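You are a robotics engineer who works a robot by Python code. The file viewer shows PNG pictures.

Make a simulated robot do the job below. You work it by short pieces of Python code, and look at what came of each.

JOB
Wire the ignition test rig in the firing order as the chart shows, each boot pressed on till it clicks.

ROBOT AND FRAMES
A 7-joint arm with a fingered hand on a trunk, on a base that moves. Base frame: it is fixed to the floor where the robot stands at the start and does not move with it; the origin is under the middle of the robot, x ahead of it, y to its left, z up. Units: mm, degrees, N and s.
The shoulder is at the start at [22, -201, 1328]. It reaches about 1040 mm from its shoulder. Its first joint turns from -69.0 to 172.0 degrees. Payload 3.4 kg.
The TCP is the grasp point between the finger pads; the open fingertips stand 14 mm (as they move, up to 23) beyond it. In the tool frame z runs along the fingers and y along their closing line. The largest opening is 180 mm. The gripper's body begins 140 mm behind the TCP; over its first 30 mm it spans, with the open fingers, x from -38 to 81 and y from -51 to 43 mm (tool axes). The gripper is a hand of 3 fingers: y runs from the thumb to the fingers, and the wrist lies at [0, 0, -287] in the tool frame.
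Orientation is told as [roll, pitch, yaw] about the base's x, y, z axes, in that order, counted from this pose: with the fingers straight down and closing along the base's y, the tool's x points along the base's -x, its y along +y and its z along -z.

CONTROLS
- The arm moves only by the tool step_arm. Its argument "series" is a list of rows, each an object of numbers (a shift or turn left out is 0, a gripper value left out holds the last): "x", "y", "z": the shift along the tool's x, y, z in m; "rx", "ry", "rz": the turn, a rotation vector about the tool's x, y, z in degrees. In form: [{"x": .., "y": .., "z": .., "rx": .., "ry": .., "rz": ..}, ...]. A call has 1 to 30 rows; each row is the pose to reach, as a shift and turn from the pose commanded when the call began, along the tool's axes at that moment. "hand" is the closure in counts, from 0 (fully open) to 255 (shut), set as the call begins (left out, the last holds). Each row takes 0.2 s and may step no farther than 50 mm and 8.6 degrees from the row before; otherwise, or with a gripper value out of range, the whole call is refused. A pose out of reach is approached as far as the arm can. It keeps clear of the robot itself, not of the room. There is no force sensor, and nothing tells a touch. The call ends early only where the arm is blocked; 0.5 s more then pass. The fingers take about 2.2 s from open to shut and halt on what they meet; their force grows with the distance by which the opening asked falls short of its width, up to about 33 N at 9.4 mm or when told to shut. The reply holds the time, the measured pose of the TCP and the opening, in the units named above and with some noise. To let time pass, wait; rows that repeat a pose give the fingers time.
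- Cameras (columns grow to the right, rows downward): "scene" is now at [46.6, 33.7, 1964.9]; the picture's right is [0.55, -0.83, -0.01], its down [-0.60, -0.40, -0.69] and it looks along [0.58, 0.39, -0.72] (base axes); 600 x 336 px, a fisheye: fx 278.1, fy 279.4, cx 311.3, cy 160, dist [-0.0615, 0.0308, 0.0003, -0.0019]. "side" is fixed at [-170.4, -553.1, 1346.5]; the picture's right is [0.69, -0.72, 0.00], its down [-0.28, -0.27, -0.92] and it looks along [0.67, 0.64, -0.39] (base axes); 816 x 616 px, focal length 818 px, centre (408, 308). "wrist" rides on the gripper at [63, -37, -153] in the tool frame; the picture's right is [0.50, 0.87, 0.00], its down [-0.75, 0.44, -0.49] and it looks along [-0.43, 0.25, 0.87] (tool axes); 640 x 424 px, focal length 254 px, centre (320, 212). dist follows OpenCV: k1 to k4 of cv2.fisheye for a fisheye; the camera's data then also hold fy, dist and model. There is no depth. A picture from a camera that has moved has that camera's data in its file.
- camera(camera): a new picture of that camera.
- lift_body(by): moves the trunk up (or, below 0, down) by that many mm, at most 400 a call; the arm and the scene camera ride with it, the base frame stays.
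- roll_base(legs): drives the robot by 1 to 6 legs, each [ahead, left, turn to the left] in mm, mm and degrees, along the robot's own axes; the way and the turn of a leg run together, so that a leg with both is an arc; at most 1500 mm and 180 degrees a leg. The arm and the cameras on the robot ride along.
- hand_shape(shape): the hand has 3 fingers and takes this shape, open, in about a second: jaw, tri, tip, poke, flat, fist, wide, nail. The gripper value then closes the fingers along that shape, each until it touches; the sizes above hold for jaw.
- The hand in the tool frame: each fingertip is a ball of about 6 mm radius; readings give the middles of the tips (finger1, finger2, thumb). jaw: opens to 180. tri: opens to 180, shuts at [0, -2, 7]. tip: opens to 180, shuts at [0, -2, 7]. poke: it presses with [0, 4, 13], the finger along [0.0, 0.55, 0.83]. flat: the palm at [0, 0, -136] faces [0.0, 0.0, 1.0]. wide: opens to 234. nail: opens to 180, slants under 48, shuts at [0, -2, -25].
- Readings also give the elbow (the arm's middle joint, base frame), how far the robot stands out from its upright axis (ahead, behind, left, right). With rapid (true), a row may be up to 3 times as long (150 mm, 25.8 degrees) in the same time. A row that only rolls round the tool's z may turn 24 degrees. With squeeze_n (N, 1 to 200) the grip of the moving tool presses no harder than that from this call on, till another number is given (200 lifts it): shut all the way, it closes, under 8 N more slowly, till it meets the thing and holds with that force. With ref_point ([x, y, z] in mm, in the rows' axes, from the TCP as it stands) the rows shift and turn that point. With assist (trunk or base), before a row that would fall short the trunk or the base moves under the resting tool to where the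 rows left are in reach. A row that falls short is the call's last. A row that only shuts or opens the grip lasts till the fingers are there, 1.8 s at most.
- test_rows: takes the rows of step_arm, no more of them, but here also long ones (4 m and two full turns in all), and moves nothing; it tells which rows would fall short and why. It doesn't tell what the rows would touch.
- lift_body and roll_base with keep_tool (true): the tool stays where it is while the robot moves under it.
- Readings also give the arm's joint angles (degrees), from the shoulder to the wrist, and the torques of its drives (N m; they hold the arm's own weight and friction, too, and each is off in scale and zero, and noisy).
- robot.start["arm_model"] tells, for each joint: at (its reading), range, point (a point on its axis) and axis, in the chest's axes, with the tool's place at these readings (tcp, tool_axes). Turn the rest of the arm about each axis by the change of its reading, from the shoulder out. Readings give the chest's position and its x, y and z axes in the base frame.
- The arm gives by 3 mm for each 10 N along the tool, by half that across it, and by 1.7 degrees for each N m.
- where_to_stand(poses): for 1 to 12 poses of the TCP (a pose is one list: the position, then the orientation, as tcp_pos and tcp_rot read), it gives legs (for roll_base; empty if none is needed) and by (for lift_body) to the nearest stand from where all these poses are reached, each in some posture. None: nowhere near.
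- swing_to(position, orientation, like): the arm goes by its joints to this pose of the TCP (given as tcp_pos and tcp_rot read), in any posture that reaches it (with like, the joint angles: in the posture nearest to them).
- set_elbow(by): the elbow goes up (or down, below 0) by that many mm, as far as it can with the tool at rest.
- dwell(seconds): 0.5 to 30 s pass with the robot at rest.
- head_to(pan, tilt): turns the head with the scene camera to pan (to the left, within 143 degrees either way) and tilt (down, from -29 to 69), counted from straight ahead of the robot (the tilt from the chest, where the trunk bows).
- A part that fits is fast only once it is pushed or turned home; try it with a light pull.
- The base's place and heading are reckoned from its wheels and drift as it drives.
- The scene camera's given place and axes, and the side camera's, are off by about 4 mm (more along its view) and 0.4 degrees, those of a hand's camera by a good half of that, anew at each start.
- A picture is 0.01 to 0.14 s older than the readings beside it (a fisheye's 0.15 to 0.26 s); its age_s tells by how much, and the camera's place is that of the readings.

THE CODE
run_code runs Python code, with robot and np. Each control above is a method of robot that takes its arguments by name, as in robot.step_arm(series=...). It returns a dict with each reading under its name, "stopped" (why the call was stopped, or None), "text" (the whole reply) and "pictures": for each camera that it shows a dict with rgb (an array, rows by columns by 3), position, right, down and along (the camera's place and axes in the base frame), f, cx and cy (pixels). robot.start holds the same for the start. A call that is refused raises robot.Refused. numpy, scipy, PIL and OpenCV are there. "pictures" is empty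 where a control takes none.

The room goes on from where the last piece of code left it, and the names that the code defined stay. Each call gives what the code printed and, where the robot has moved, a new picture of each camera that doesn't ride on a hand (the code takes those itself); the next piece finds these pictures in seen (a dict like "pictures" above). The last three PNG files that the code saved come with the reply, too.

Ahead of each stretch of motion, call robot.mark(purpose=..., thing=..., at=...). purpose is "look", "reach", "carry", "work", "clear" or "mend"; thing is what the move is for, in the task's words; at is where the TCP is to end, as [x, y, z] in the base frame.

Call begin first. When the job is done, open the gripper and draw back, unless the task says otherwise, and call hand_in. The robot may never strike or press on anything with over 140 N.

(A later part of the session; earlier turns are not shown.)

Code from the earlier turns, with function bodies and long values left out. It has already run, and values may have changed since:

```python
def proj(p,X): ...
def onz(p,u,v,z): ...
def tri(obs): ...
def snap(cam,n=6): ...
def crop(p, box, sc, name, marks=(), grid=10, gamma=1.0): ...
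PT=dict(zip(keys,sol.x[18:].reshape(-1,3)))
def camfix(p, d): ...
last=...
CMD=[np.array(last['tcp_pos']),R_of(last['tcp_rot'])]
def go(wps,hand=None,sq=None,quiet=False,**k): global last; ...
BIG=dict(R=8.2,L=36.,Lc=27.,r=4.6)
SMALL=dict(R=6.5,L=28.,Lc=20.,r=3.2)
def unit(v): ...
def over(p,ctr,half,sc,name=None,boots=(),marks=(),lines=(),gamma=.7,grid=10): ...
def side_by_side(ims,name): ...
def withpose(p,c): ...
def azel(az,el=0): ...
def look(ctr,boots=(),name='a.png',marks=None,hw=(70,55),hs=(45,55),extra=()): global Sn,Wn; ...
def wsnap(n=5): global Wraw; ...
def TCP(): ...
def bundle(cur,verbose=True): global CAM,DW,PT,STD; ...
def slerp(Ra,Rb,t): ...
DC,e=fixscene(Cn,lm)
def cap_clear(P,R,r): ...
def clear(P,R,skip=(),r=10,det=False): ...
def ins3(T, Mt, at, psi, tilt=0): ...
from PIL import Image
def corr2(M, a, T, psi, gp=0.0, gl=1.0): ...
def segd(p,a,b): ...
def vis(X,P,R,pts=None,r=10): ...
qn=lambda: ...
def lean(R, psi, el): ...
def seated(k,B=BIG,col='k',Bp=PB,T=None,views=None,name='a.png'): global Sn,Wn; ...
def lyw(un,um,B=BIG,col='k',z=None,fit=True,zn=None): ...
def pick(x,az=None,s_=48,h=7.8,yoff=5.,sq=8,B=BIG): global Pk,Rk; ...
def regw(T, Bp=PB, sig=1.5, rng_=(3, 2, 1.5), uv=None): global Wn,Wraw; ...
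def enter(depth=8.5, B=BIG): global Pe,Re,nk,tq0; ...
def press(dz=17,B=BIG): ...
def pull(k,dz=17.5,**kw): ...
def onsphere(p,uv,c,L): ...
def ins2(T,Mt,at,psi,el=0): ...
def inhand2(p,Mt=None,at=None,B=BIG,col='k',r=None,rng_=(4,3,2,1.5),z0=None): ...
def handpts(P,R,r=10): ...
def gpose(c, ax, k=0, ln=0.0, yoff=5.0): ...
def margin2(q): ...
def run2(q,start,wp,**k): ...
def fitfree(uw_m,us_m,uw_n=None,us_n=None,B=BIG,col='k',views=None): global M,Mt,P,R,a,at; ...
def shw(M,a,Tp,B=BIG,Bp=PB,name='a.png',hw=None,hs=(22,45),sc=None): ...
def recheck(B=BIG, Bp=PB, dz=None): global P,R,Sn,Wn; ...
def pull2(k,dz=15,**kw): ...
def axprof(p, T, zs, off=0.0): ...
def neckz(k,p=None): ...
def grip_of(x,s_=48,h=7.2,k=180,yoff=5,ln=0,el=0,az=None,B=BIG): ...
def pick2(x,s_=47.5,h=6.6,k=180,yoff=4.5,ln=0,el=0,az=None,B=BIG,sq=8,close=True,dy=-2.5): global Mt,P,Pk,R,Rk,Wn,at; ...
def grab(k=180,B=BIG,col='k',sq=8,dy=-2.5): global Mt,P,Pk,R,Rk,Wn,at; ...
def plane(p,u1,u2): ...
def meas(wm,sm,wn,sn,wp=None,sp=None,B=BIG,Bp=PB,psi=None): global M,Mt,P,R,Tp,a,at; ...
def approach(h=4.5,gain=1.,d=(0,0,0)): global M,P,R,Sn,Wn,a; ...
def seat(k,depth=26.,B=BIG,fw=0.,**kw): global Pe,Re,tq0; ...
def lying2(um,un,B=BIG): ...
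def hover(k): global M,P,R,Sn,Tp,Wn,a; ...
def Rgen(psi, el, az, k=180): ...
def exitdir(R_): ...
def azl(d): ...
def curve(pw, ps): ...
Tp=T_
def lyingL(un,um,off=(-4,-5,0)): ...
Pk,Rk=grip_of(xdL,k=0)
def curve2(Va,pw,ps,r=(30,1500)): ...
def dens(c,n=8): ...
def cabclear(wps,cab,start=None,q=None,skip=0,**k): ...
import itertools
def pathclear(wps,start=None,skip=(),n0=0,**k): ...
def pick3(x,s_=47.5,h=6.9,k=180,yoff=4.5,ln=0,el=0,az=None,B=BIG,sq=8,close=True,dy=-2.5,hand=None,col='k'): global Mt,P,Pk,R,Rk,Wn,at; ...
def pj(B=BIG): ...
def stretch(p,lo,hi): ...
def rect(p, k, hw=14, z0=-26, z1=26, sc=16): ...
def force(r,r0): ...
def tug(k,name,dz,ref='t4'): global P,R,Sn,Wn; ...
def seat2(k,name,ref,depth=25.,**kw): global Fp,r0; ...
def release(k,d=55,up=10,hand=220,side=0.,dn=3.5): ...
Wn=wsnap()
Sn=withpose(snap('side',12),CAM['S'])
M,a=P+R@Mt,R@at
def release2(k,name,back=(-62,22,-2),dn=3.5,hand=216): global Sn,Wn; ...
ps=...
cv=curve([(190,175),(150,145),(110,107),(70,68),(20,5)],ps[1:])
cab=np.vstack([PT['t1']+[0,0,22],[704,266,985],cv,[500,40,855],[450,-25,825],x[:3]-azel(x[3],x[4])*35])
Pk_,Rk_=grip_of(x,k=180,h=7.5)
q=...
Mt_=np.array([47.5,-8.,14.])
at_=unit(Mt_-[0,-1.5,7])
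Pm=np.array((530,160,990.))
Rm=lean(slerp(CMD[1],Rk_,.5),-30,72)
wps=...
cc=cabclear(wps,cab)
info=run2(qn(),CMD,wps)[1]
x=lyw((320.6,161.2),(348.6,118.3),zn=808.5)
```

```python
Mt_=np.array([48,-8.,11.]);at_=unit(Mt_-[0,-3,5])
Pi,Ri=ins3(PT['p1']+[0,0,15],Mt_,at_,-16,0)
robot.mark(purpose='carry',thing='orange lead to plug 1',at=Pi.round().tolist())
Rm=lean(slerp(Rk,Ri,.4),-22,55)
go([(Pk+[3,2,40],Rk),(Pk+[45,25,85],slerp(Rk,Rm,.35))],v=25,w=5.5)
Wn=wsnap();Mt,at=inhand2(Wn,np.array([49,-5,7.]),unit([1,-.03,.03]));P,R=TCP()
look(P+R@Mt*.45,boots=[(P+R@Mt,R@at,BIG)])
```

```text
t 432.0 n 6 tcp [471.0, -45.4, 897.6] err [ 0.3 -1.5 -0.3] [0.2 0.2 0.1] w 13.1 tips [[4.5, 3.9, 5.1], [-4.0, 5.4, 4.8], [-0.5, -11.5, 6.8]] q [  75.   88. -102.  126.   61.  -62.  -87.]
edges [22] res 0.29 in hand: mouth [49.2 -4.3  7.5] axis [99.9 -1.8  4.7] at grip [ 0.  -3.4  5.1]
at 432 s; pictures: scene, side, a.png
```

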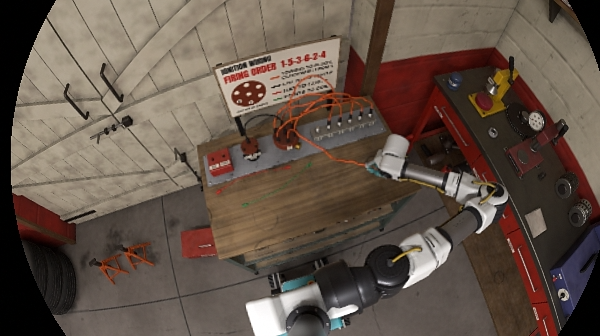

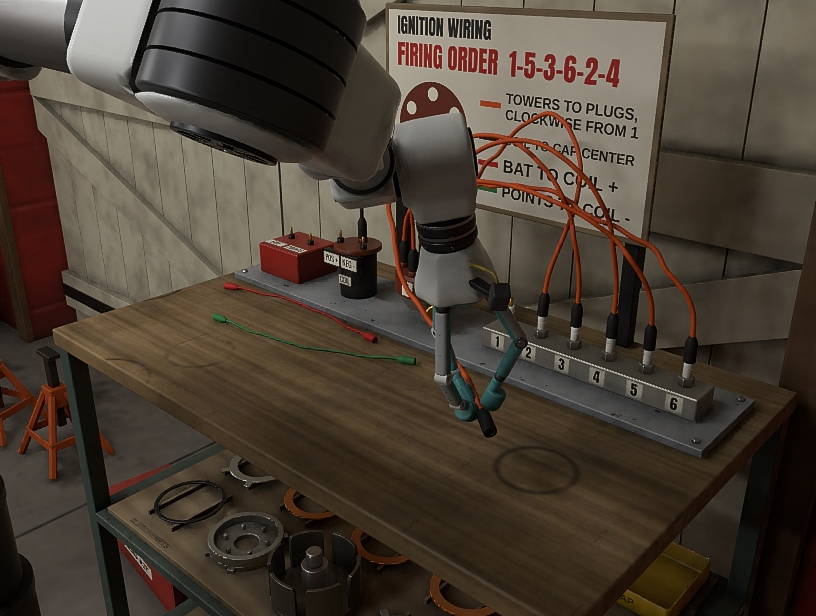

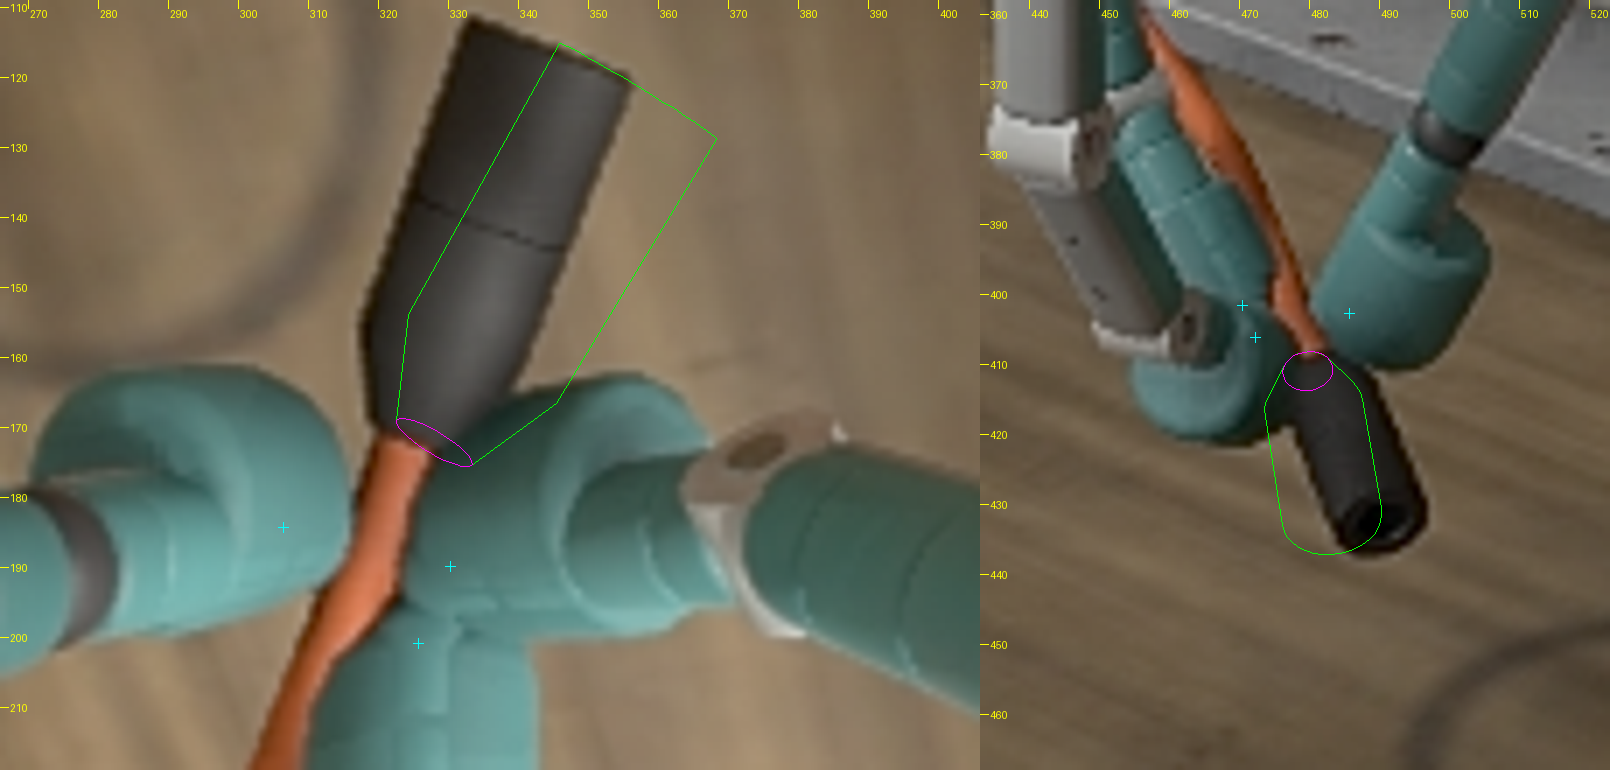

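```python
M,e=tri([(Wn,344.5,115.7),(Sn,490.4,432.5)]);N,e2=tri([(Wn,323.7,172),(Sn,480.2,410)]);print(R.T@(M-P),e,R.T@(N-P),e2)
Mt=np.array([47.5,-11.,11.5]);at=unit(Mt-[0,-3,5.5])
Pi,Ri=ins3(PT['p1']+[0,0,15],Mt,at,-16,0)
w2=[(np.array([575,15,940.]),Rm),(Pi+[-50,2,14],slerp(Rk,Ri,.9)),(Pi,Ri)]
print(run2(qn(),CMD,w2)[:2],pathclear(w2)[-4:],clear(Pi-[0,0,30],Ri,skip=('p1',)))
go(w2,v=25,w=5.5);hover('p1');shw(M,a,Tp);pj()
```

```text
[ 48.1 -12.   10.7] [array([0.3, 0.3]), array([0.2, 0. ])] [12.6 -5.1  6.1] [array([1.1, 1. ]), array([0.9, 0.1])]
(array([ 48.8,  47. , -93.2,  89.7, -37.3, -68.2,  41.1]), {'mg': 16, 'mx': 11, 'err': 0.0, 'q6': 60, 'ez': 1138, 'tot': 362}) [('p1', 87.2), ('p1', 74.8), ('p1', 55.2), ('p1', 45.6)] [('p2', 33.3), ('blk', 48.9), ('cap', 49.0)]
t 436.7 n 20 tcp [754.5, 124.7, 956.9] err [-1.2  0.3  0.6] [-0.  -0.1 -0. ] w 12.0 tips [[4.9, 4.3, 4.0], [-4.5, 4.9, 5.0], [-0.5, -11.5, 6.8]] q [ 49.  47. -94.  90. -37. -69.  41.]
[345.5 117.6] [511.3 287.7] [325.1 171.5] [512.4 265.6] [354.9  91.4] [510.9 297.1]
at 437 s; pictures: scene, side, a.png
```

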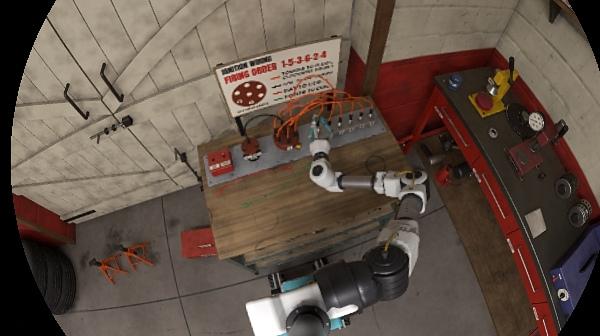

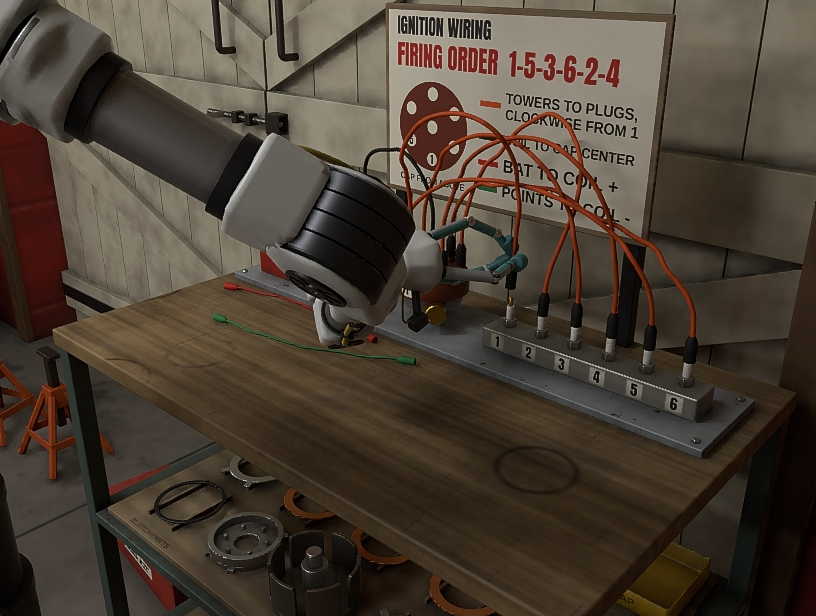

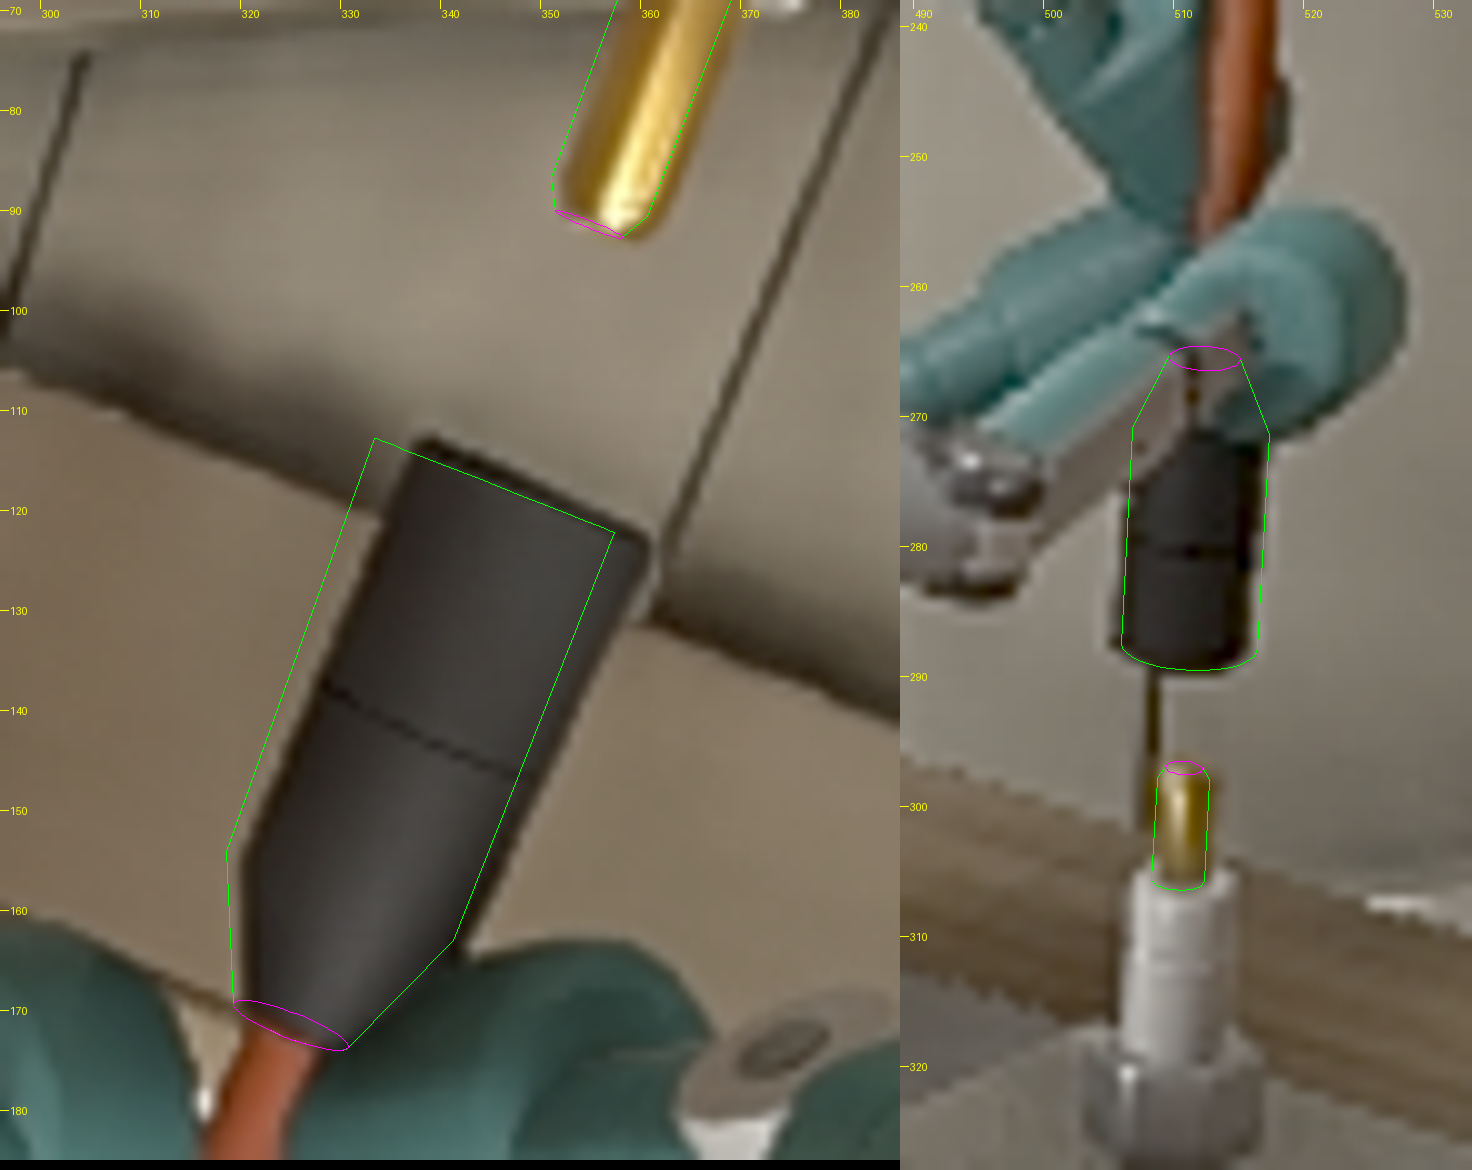

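```python
meas((349.5,117.8),(510.5,287.9),(325.6,171.3),(512.1,265.8),(356.2,91.6),(510.9,297.0))
approach(); shw(M,a,Tp); pj()
```

```text
mouth-post [-0.   1.7 14.4] post [761.  120.7 891.4] res [array([-0.1, -0.4]), array([-0.1, -0.2])] [array([-0., -0.]), array([-0., -0.])] 
lean along/left [1.7 3.6] tool mouth [48.7 -8.9 11.9] neck [14.3 -5.4  6.6]
t 438.4 n 4 tcp [757.8, 125.4, 945.1] err [-0.2  0.1 -1.4] [ 0.2  0.1 -0. ] w 12.0 tips [[4.9, 4.3, 4.0], [-4.5, 4.9, 5.0], [-0.5, -11.5, 6.8]] q [ 50.  46. -94.  90. -35. -69.  37.]
[349.4 117.4] [511.8 294.6] [325.8 170.4] [513.1 272.7] [353.3 111.4] [510.9 297. ]
at 438 s; pictures: scene, side, a.png
```

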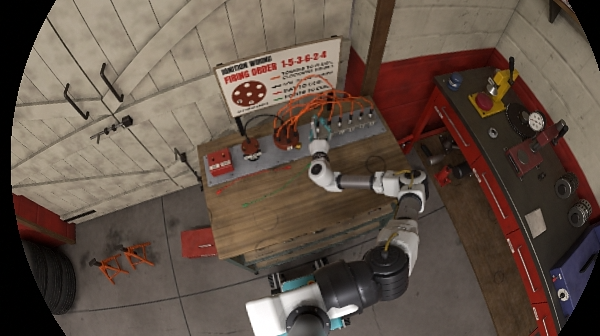

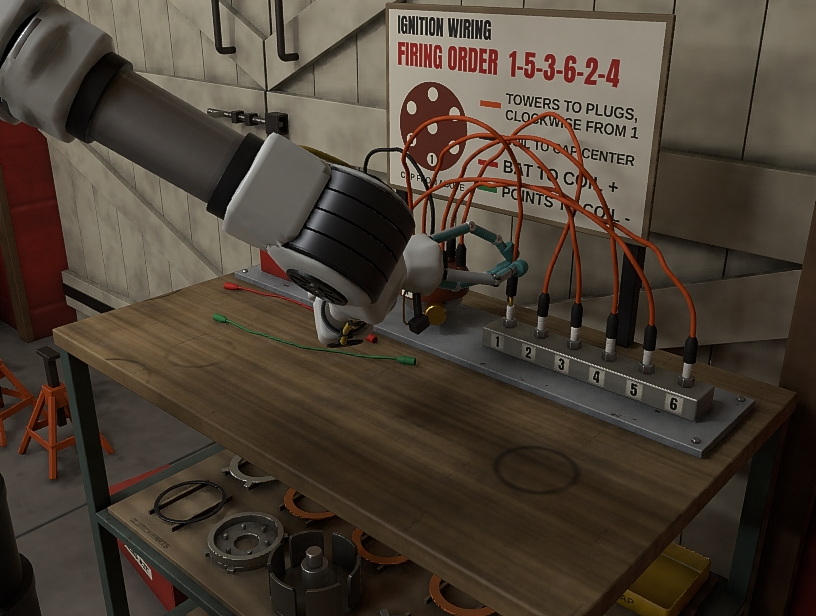

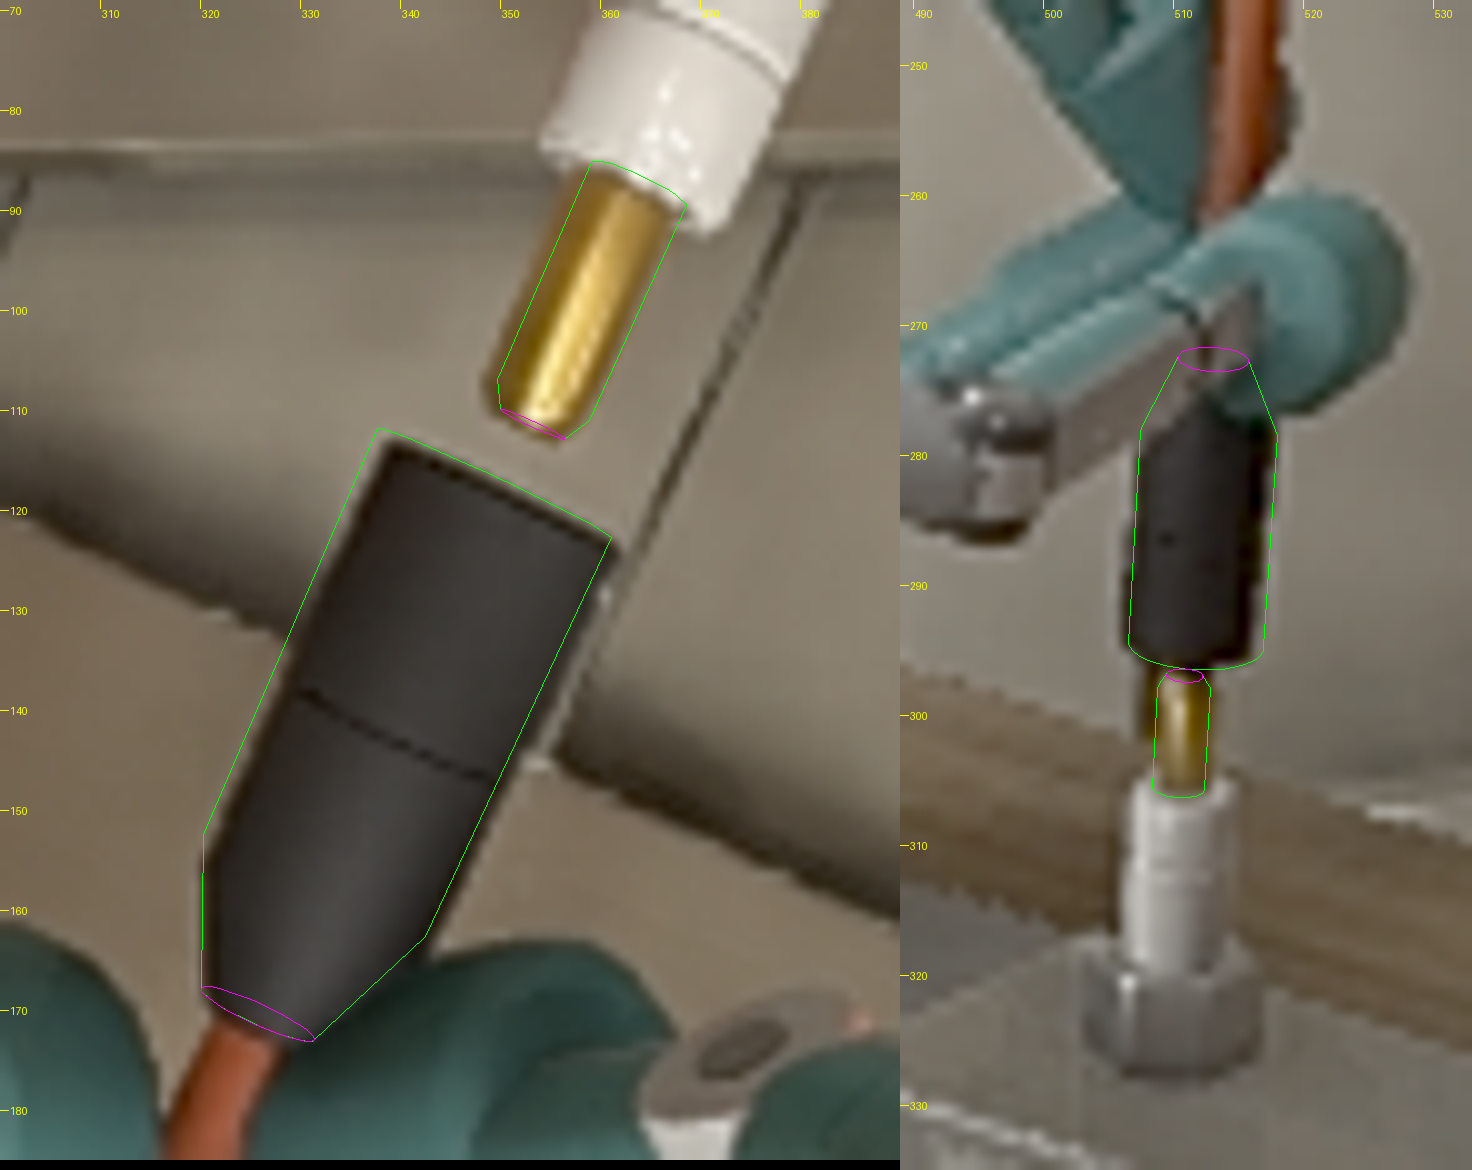

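```python
meas((350.2,118.2),(511.0,294.4),(325.8,171.3),(512.4,272.5),(352.3,111.8),(510.9,297.0))
seat2('p1','plug 1','p2',depth=26.)
```

```text
mouth-post [0.5 0.4 3.8] post [760.4 120.3 891.7] res [array([0. , 0.1]), array([0., 0.])] [array([-0. , -0.2]), array([-0. , -0.1])] 
lean along/left [0.1 0.9] tool mouth [48.6 -8.5 10.8] neck [14.2 -5.3  5.3]
t 440.5 n 9 tcp [758.4, 125.9, 924.7] err [0.7 0.5 8. ] [ 0.1 -0.6 -0.2] w 11.9 tips [[4.2, 5.5, 5.6], [-4.5, 4.9, 5.0], [-0.5, -11.5, 6.8]] q [ 49.  44. -96.  86. -37. -68.  40.]
mouth by hand - post [  0.6  -0.3 -17.1] actual-cmd [ 0.6 -1.4  8.3] dtorq [-9.3 -2.2 -5.2 -1.3  2.9  2.3  0. ]
force [  1.6   0.2 -13.2]
at 441 s; pictures: scene, side, a.png
```

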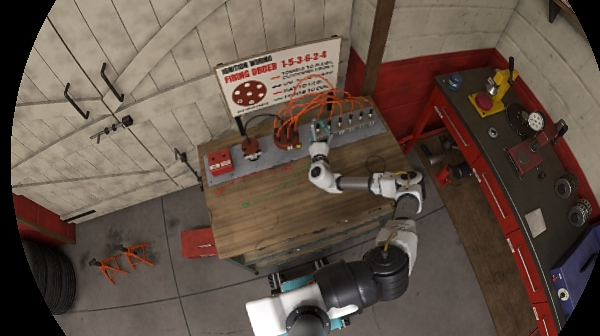

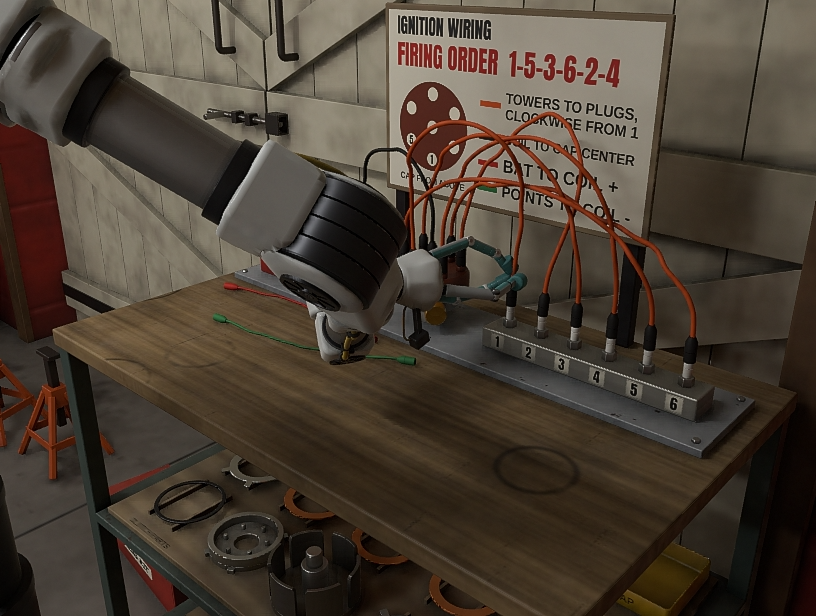

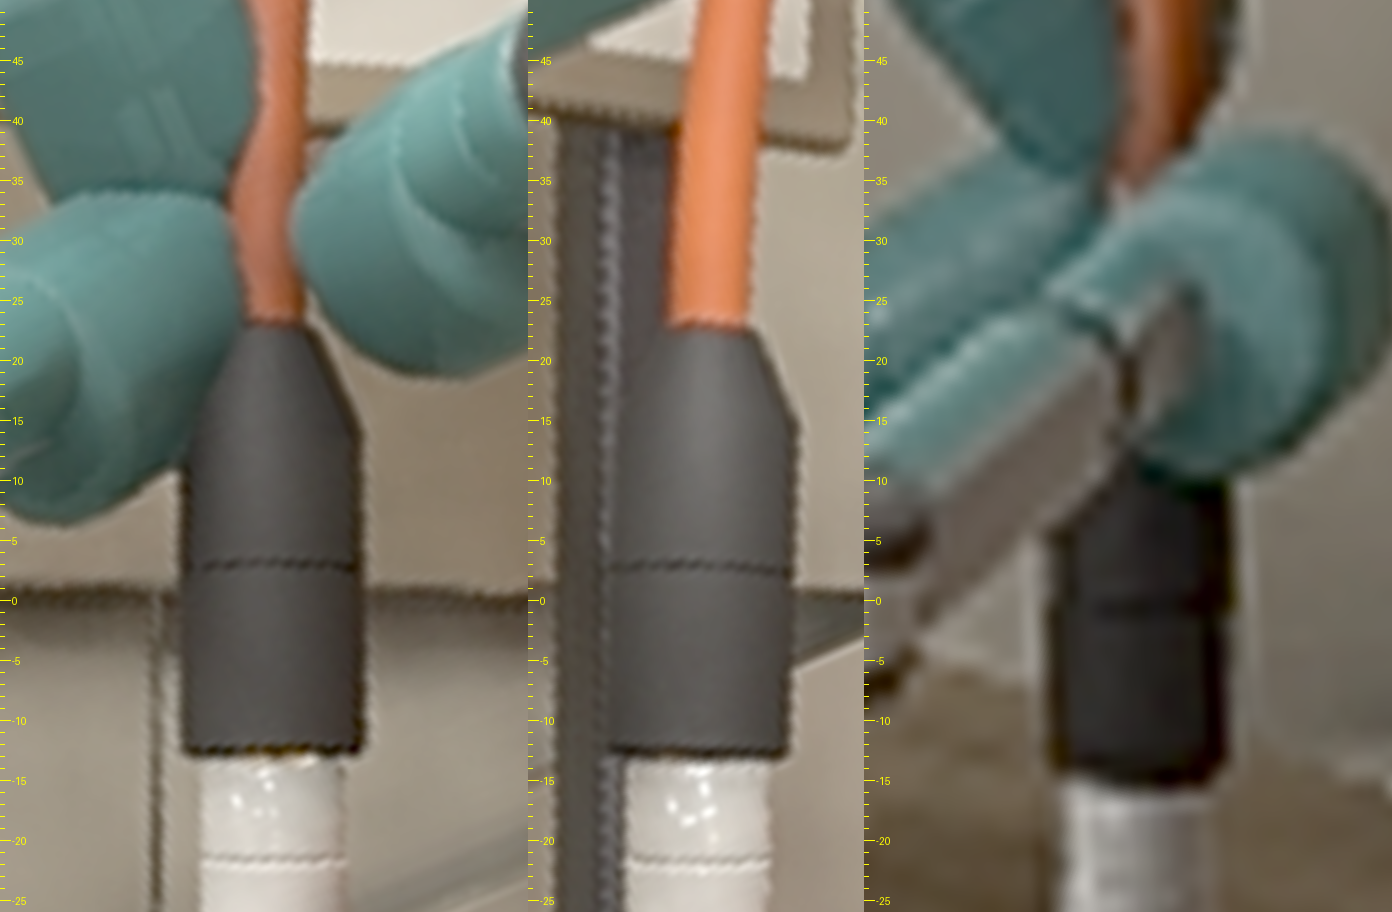

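```python
tug('p1','plug 1',17.2,'p2')
```

```text
t 441.7 n 4 tcp [757.7, 125.0, 929.3] err [-0.  -0.4 -4.6] [0.3 0.4 0.1] w 12.4 tips [[4.2, 5.5, 5.6], [-4.5, 4.9, 5.0], [-0.5, -11.5, 6.8]] q [ 49.  45. -95.  88. -36. -68.  38.]
[ 0.6 -0.1 -2.9] force [ 0.7 -1.   5.1]
at 442 s; pictures: scene, side, b.png
```

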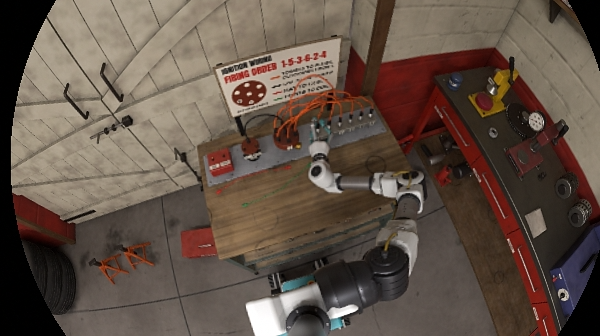

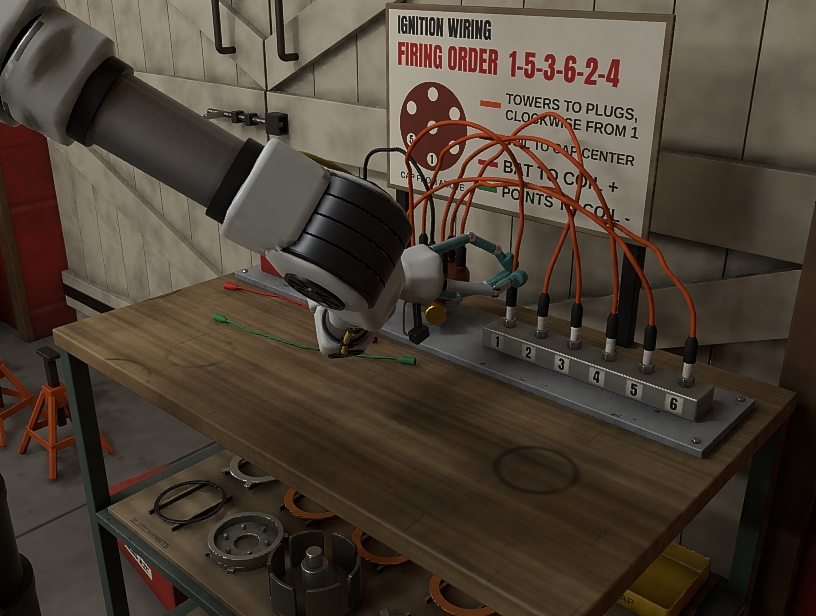

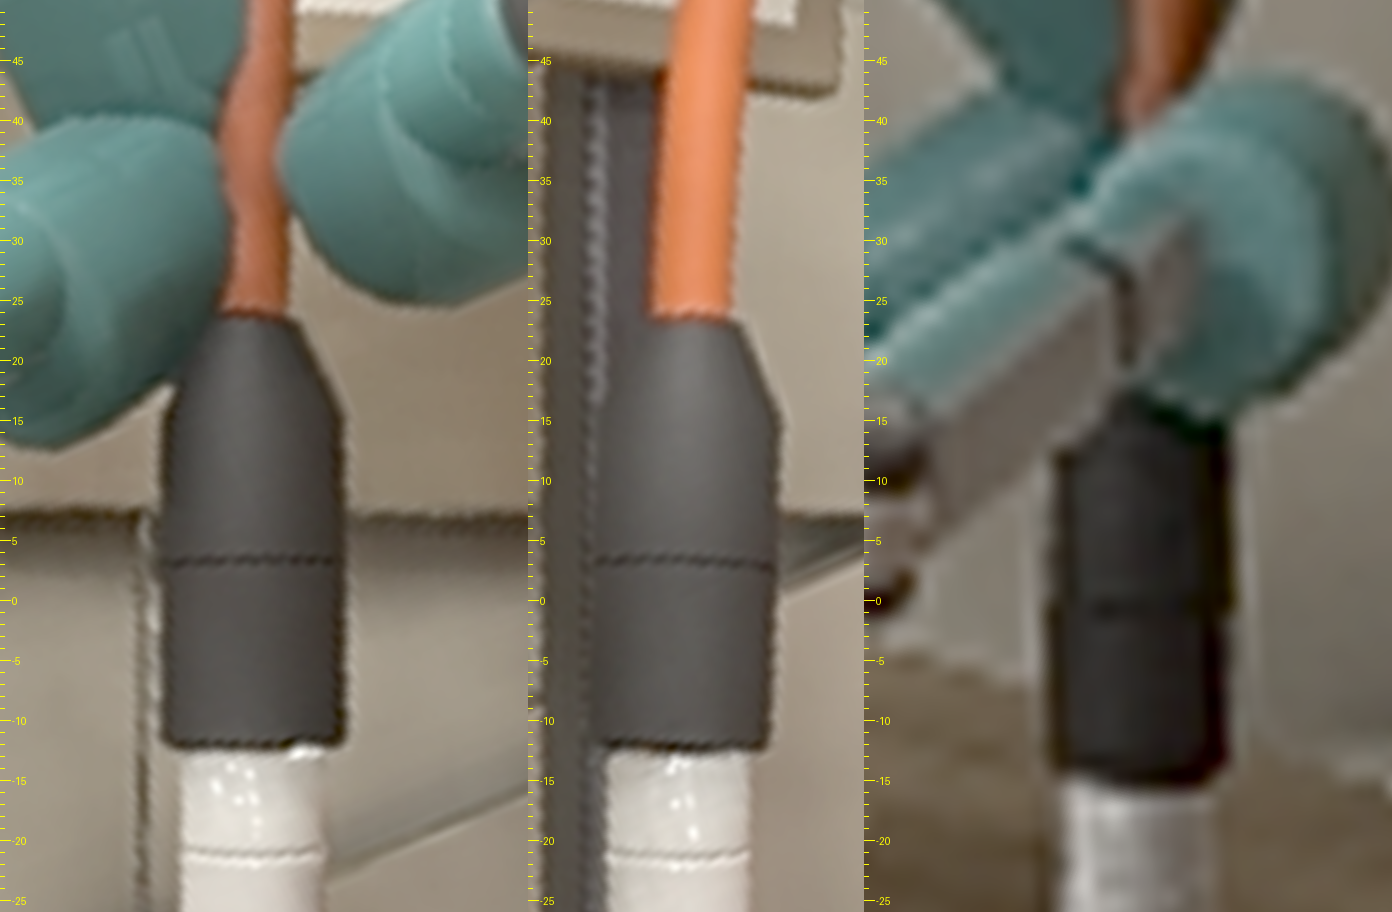

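```python
release2('p1','plug 1',back=(-62,12,8))
print(neckz('p1'))
Sn=withpose(snap('side',10),CAM['S'])
ims=[over(Sn,c,(20,16),12,gamma=.7) for c in [(219,319),(231,287),(406,360),(370,338)]]
side_by_side(ims,'a.png');crop(Sn,(200,220,440,380),6,'b.png',gamma=.7)
Image.fromarray(Wn['rgb']).resize((1280,848)).save('c.png')
```

```text
t 443.5 n 4 tcp [757.1, 124.5, 929.5] err [-0.6 -0.9 -0.9] [0.2 0.1 0.1] w 29.3 tips [[18.3, 10.3, 6.3], [-16.8, 11.2, 7.6], [0.4, -20.4, 7.5]] q [ 49.  45. -95.  88. -36. -68.  39.]
t 444.9 n 5 tcp [695.8, 136.8, 936.9] err [ 0.1 -0.6 -1.5] [ 0.3  0.1 -0. ] w 29.3 tips [[18.3, 10.3, 6.3], [-16.8, 11.2, 7.6], [0.4, -20.4, 7.5]] q [ 46.  49. -96.  99. -38. -76.  37.]
23.1
at 445 s; pictures: scene, side, a.png, b.png, c.png
```

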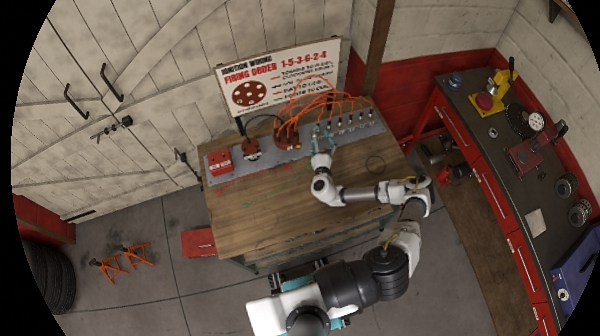

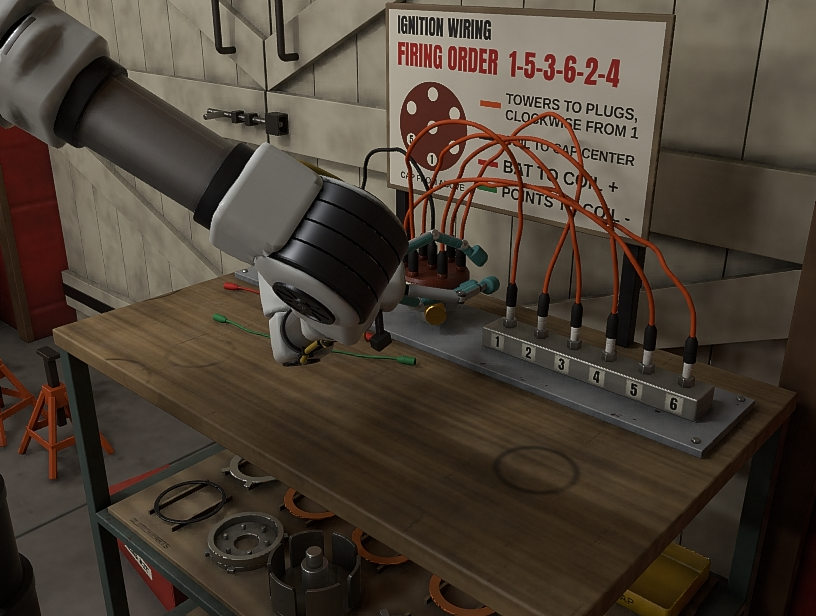

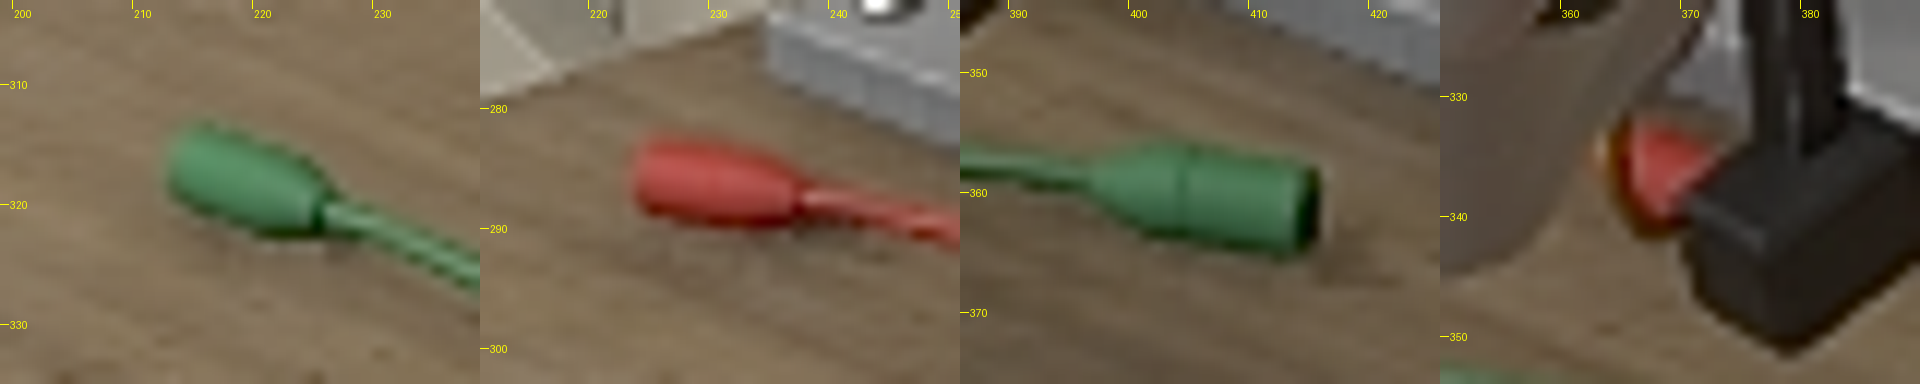

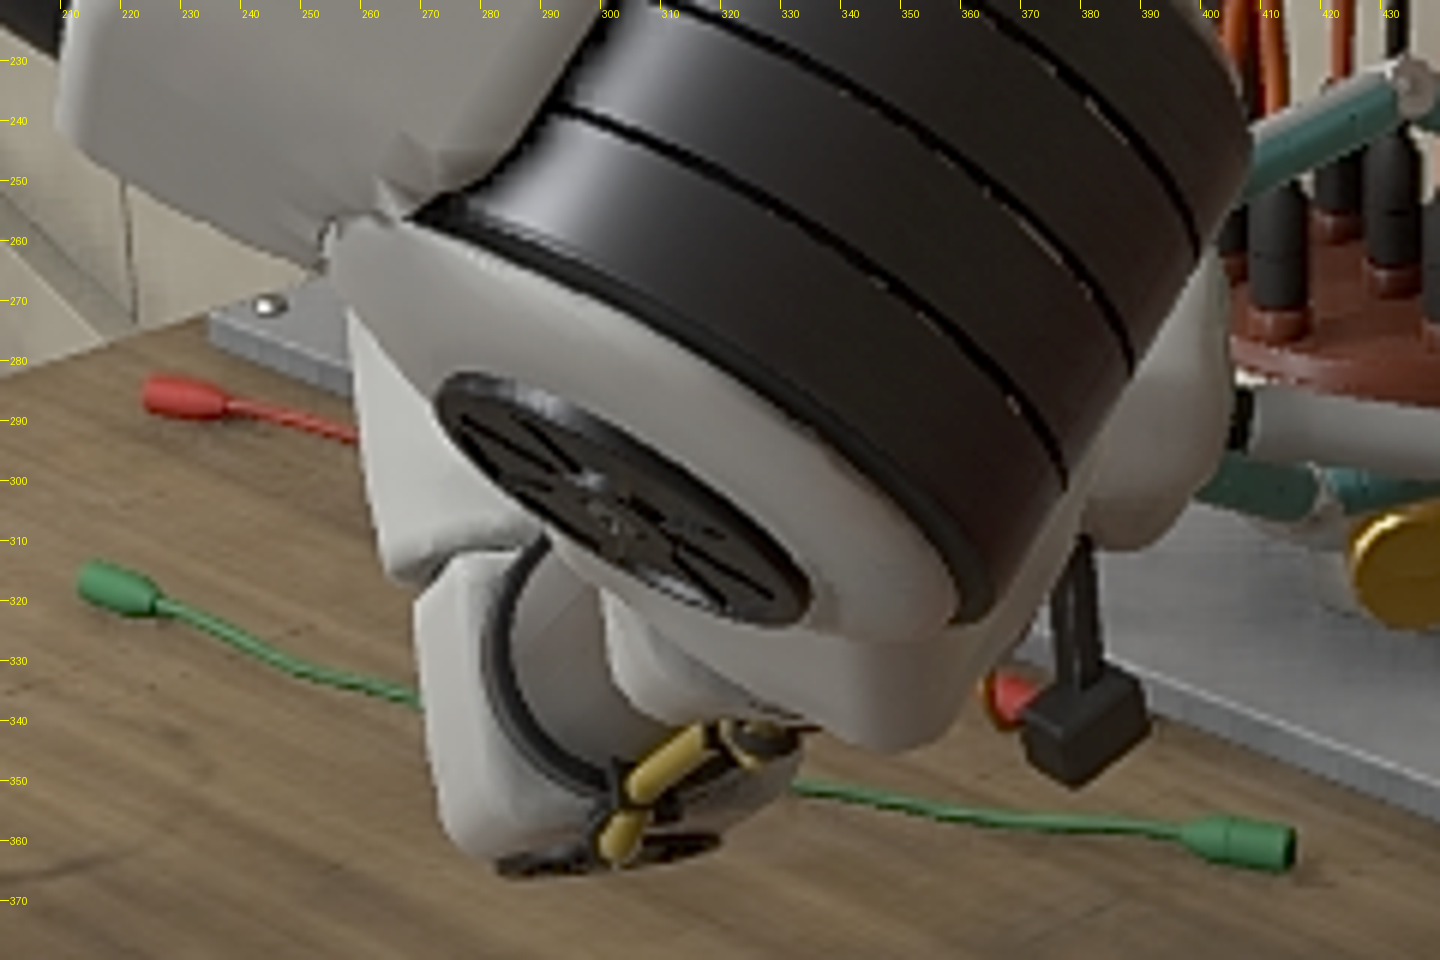

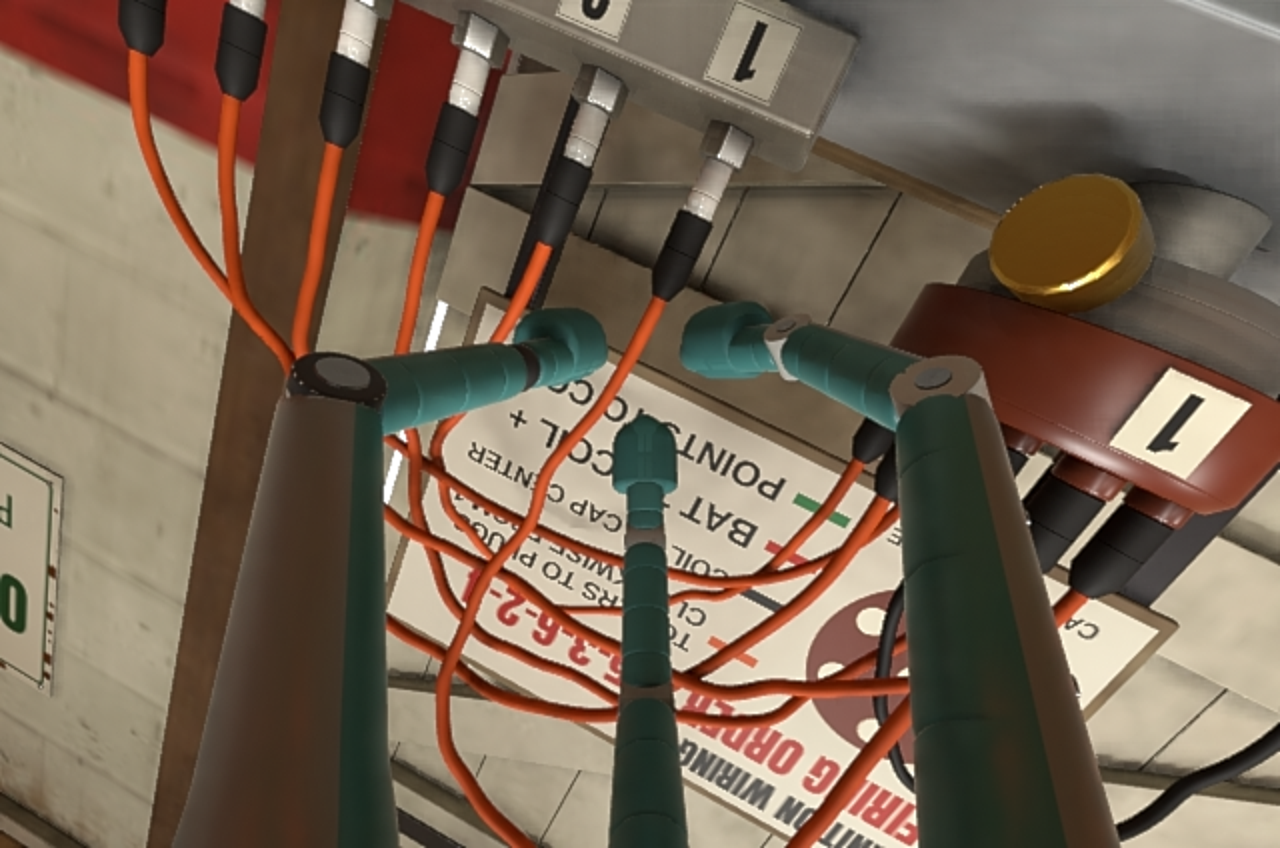

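```python
def lyS(un,um,z=805.8,B=SMALL):
    n=onz(Sn,*un,z);m=onz(Sn,*um,z);d=m-n;az=np.degrees(np.arctan2(d[1],d[0]));x=np.r_[n+azel(az)*B['L'],az,0];print(n,m,np.linalg.norm(d).round(1),x);return x
xgL=lyS((226,320.3),(215,316.3));xrL=lyS((237.8,287.6),(225,285.5));xgR=lyS((396.8,358.8),(415,361.4))
C=snap('scene',8);Cf=camfix(C,DC);crop(C,(195,85,340,215),8,'b.png',gamma=.8)
print({k:last[k] for k in last if k not in('pictures','text')})
```

```text
[524.2 524.3 805.8] [521.3 551.6 805.8] 27.5 [521.2 552.2 805.8  96.2   0. ]
[626.3 633.5 805.8] [616.3 659.2 805.8] 27.6 [616.1 659.6 805.8 111.2   0. ]
[617.  219.5 805.8] [629.4 193.9 805.8] 28.5 [629.2 194.4 805.8 -64.    0. ]
{'stopped': None, 't': 444.9, 'tcp_pos': [695.8, 136.8, 936.9], 'tcp_rot': [33.8, -79.1, -50.2], 'gripper_width': 29.3, 'shape': 'jaw', 'fingertips': [[18.3, 10.3, 6.3], [-16.8, 11.2, 7.6], [0.4, -20.4, 7.5]], 'joint angles': [45.8, 49.2, -95.9, 98.6, -38.0, -76.1, 36.6], 'joint torques': [15.07, 4.76, 6.66, 2.48, -0.94, -0.57, -0.15], 'elbow': [250.1, -60.3, 1131.2], "joints allow a turn about the tool's z of": [210.0, -230.0], 'trunk travel left (down, up)': [-434.0, 108.0], 'robot x, y, heading': [32.4, 411.1, 0.2], 'stands out': [685.0, 264.0, 255.0, 552.0], 'chest position': [36.3, 403.3, 1329.7], 'chest axes': [[0.9999, 0.0067, -0.009], [-0.0066, 1.0, 0.0045], [0.0091, -0.0045, 0.9999]], 'head pan, tilt': [-18.1, 62.0]}
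at 445 s; pictures: b.png
```

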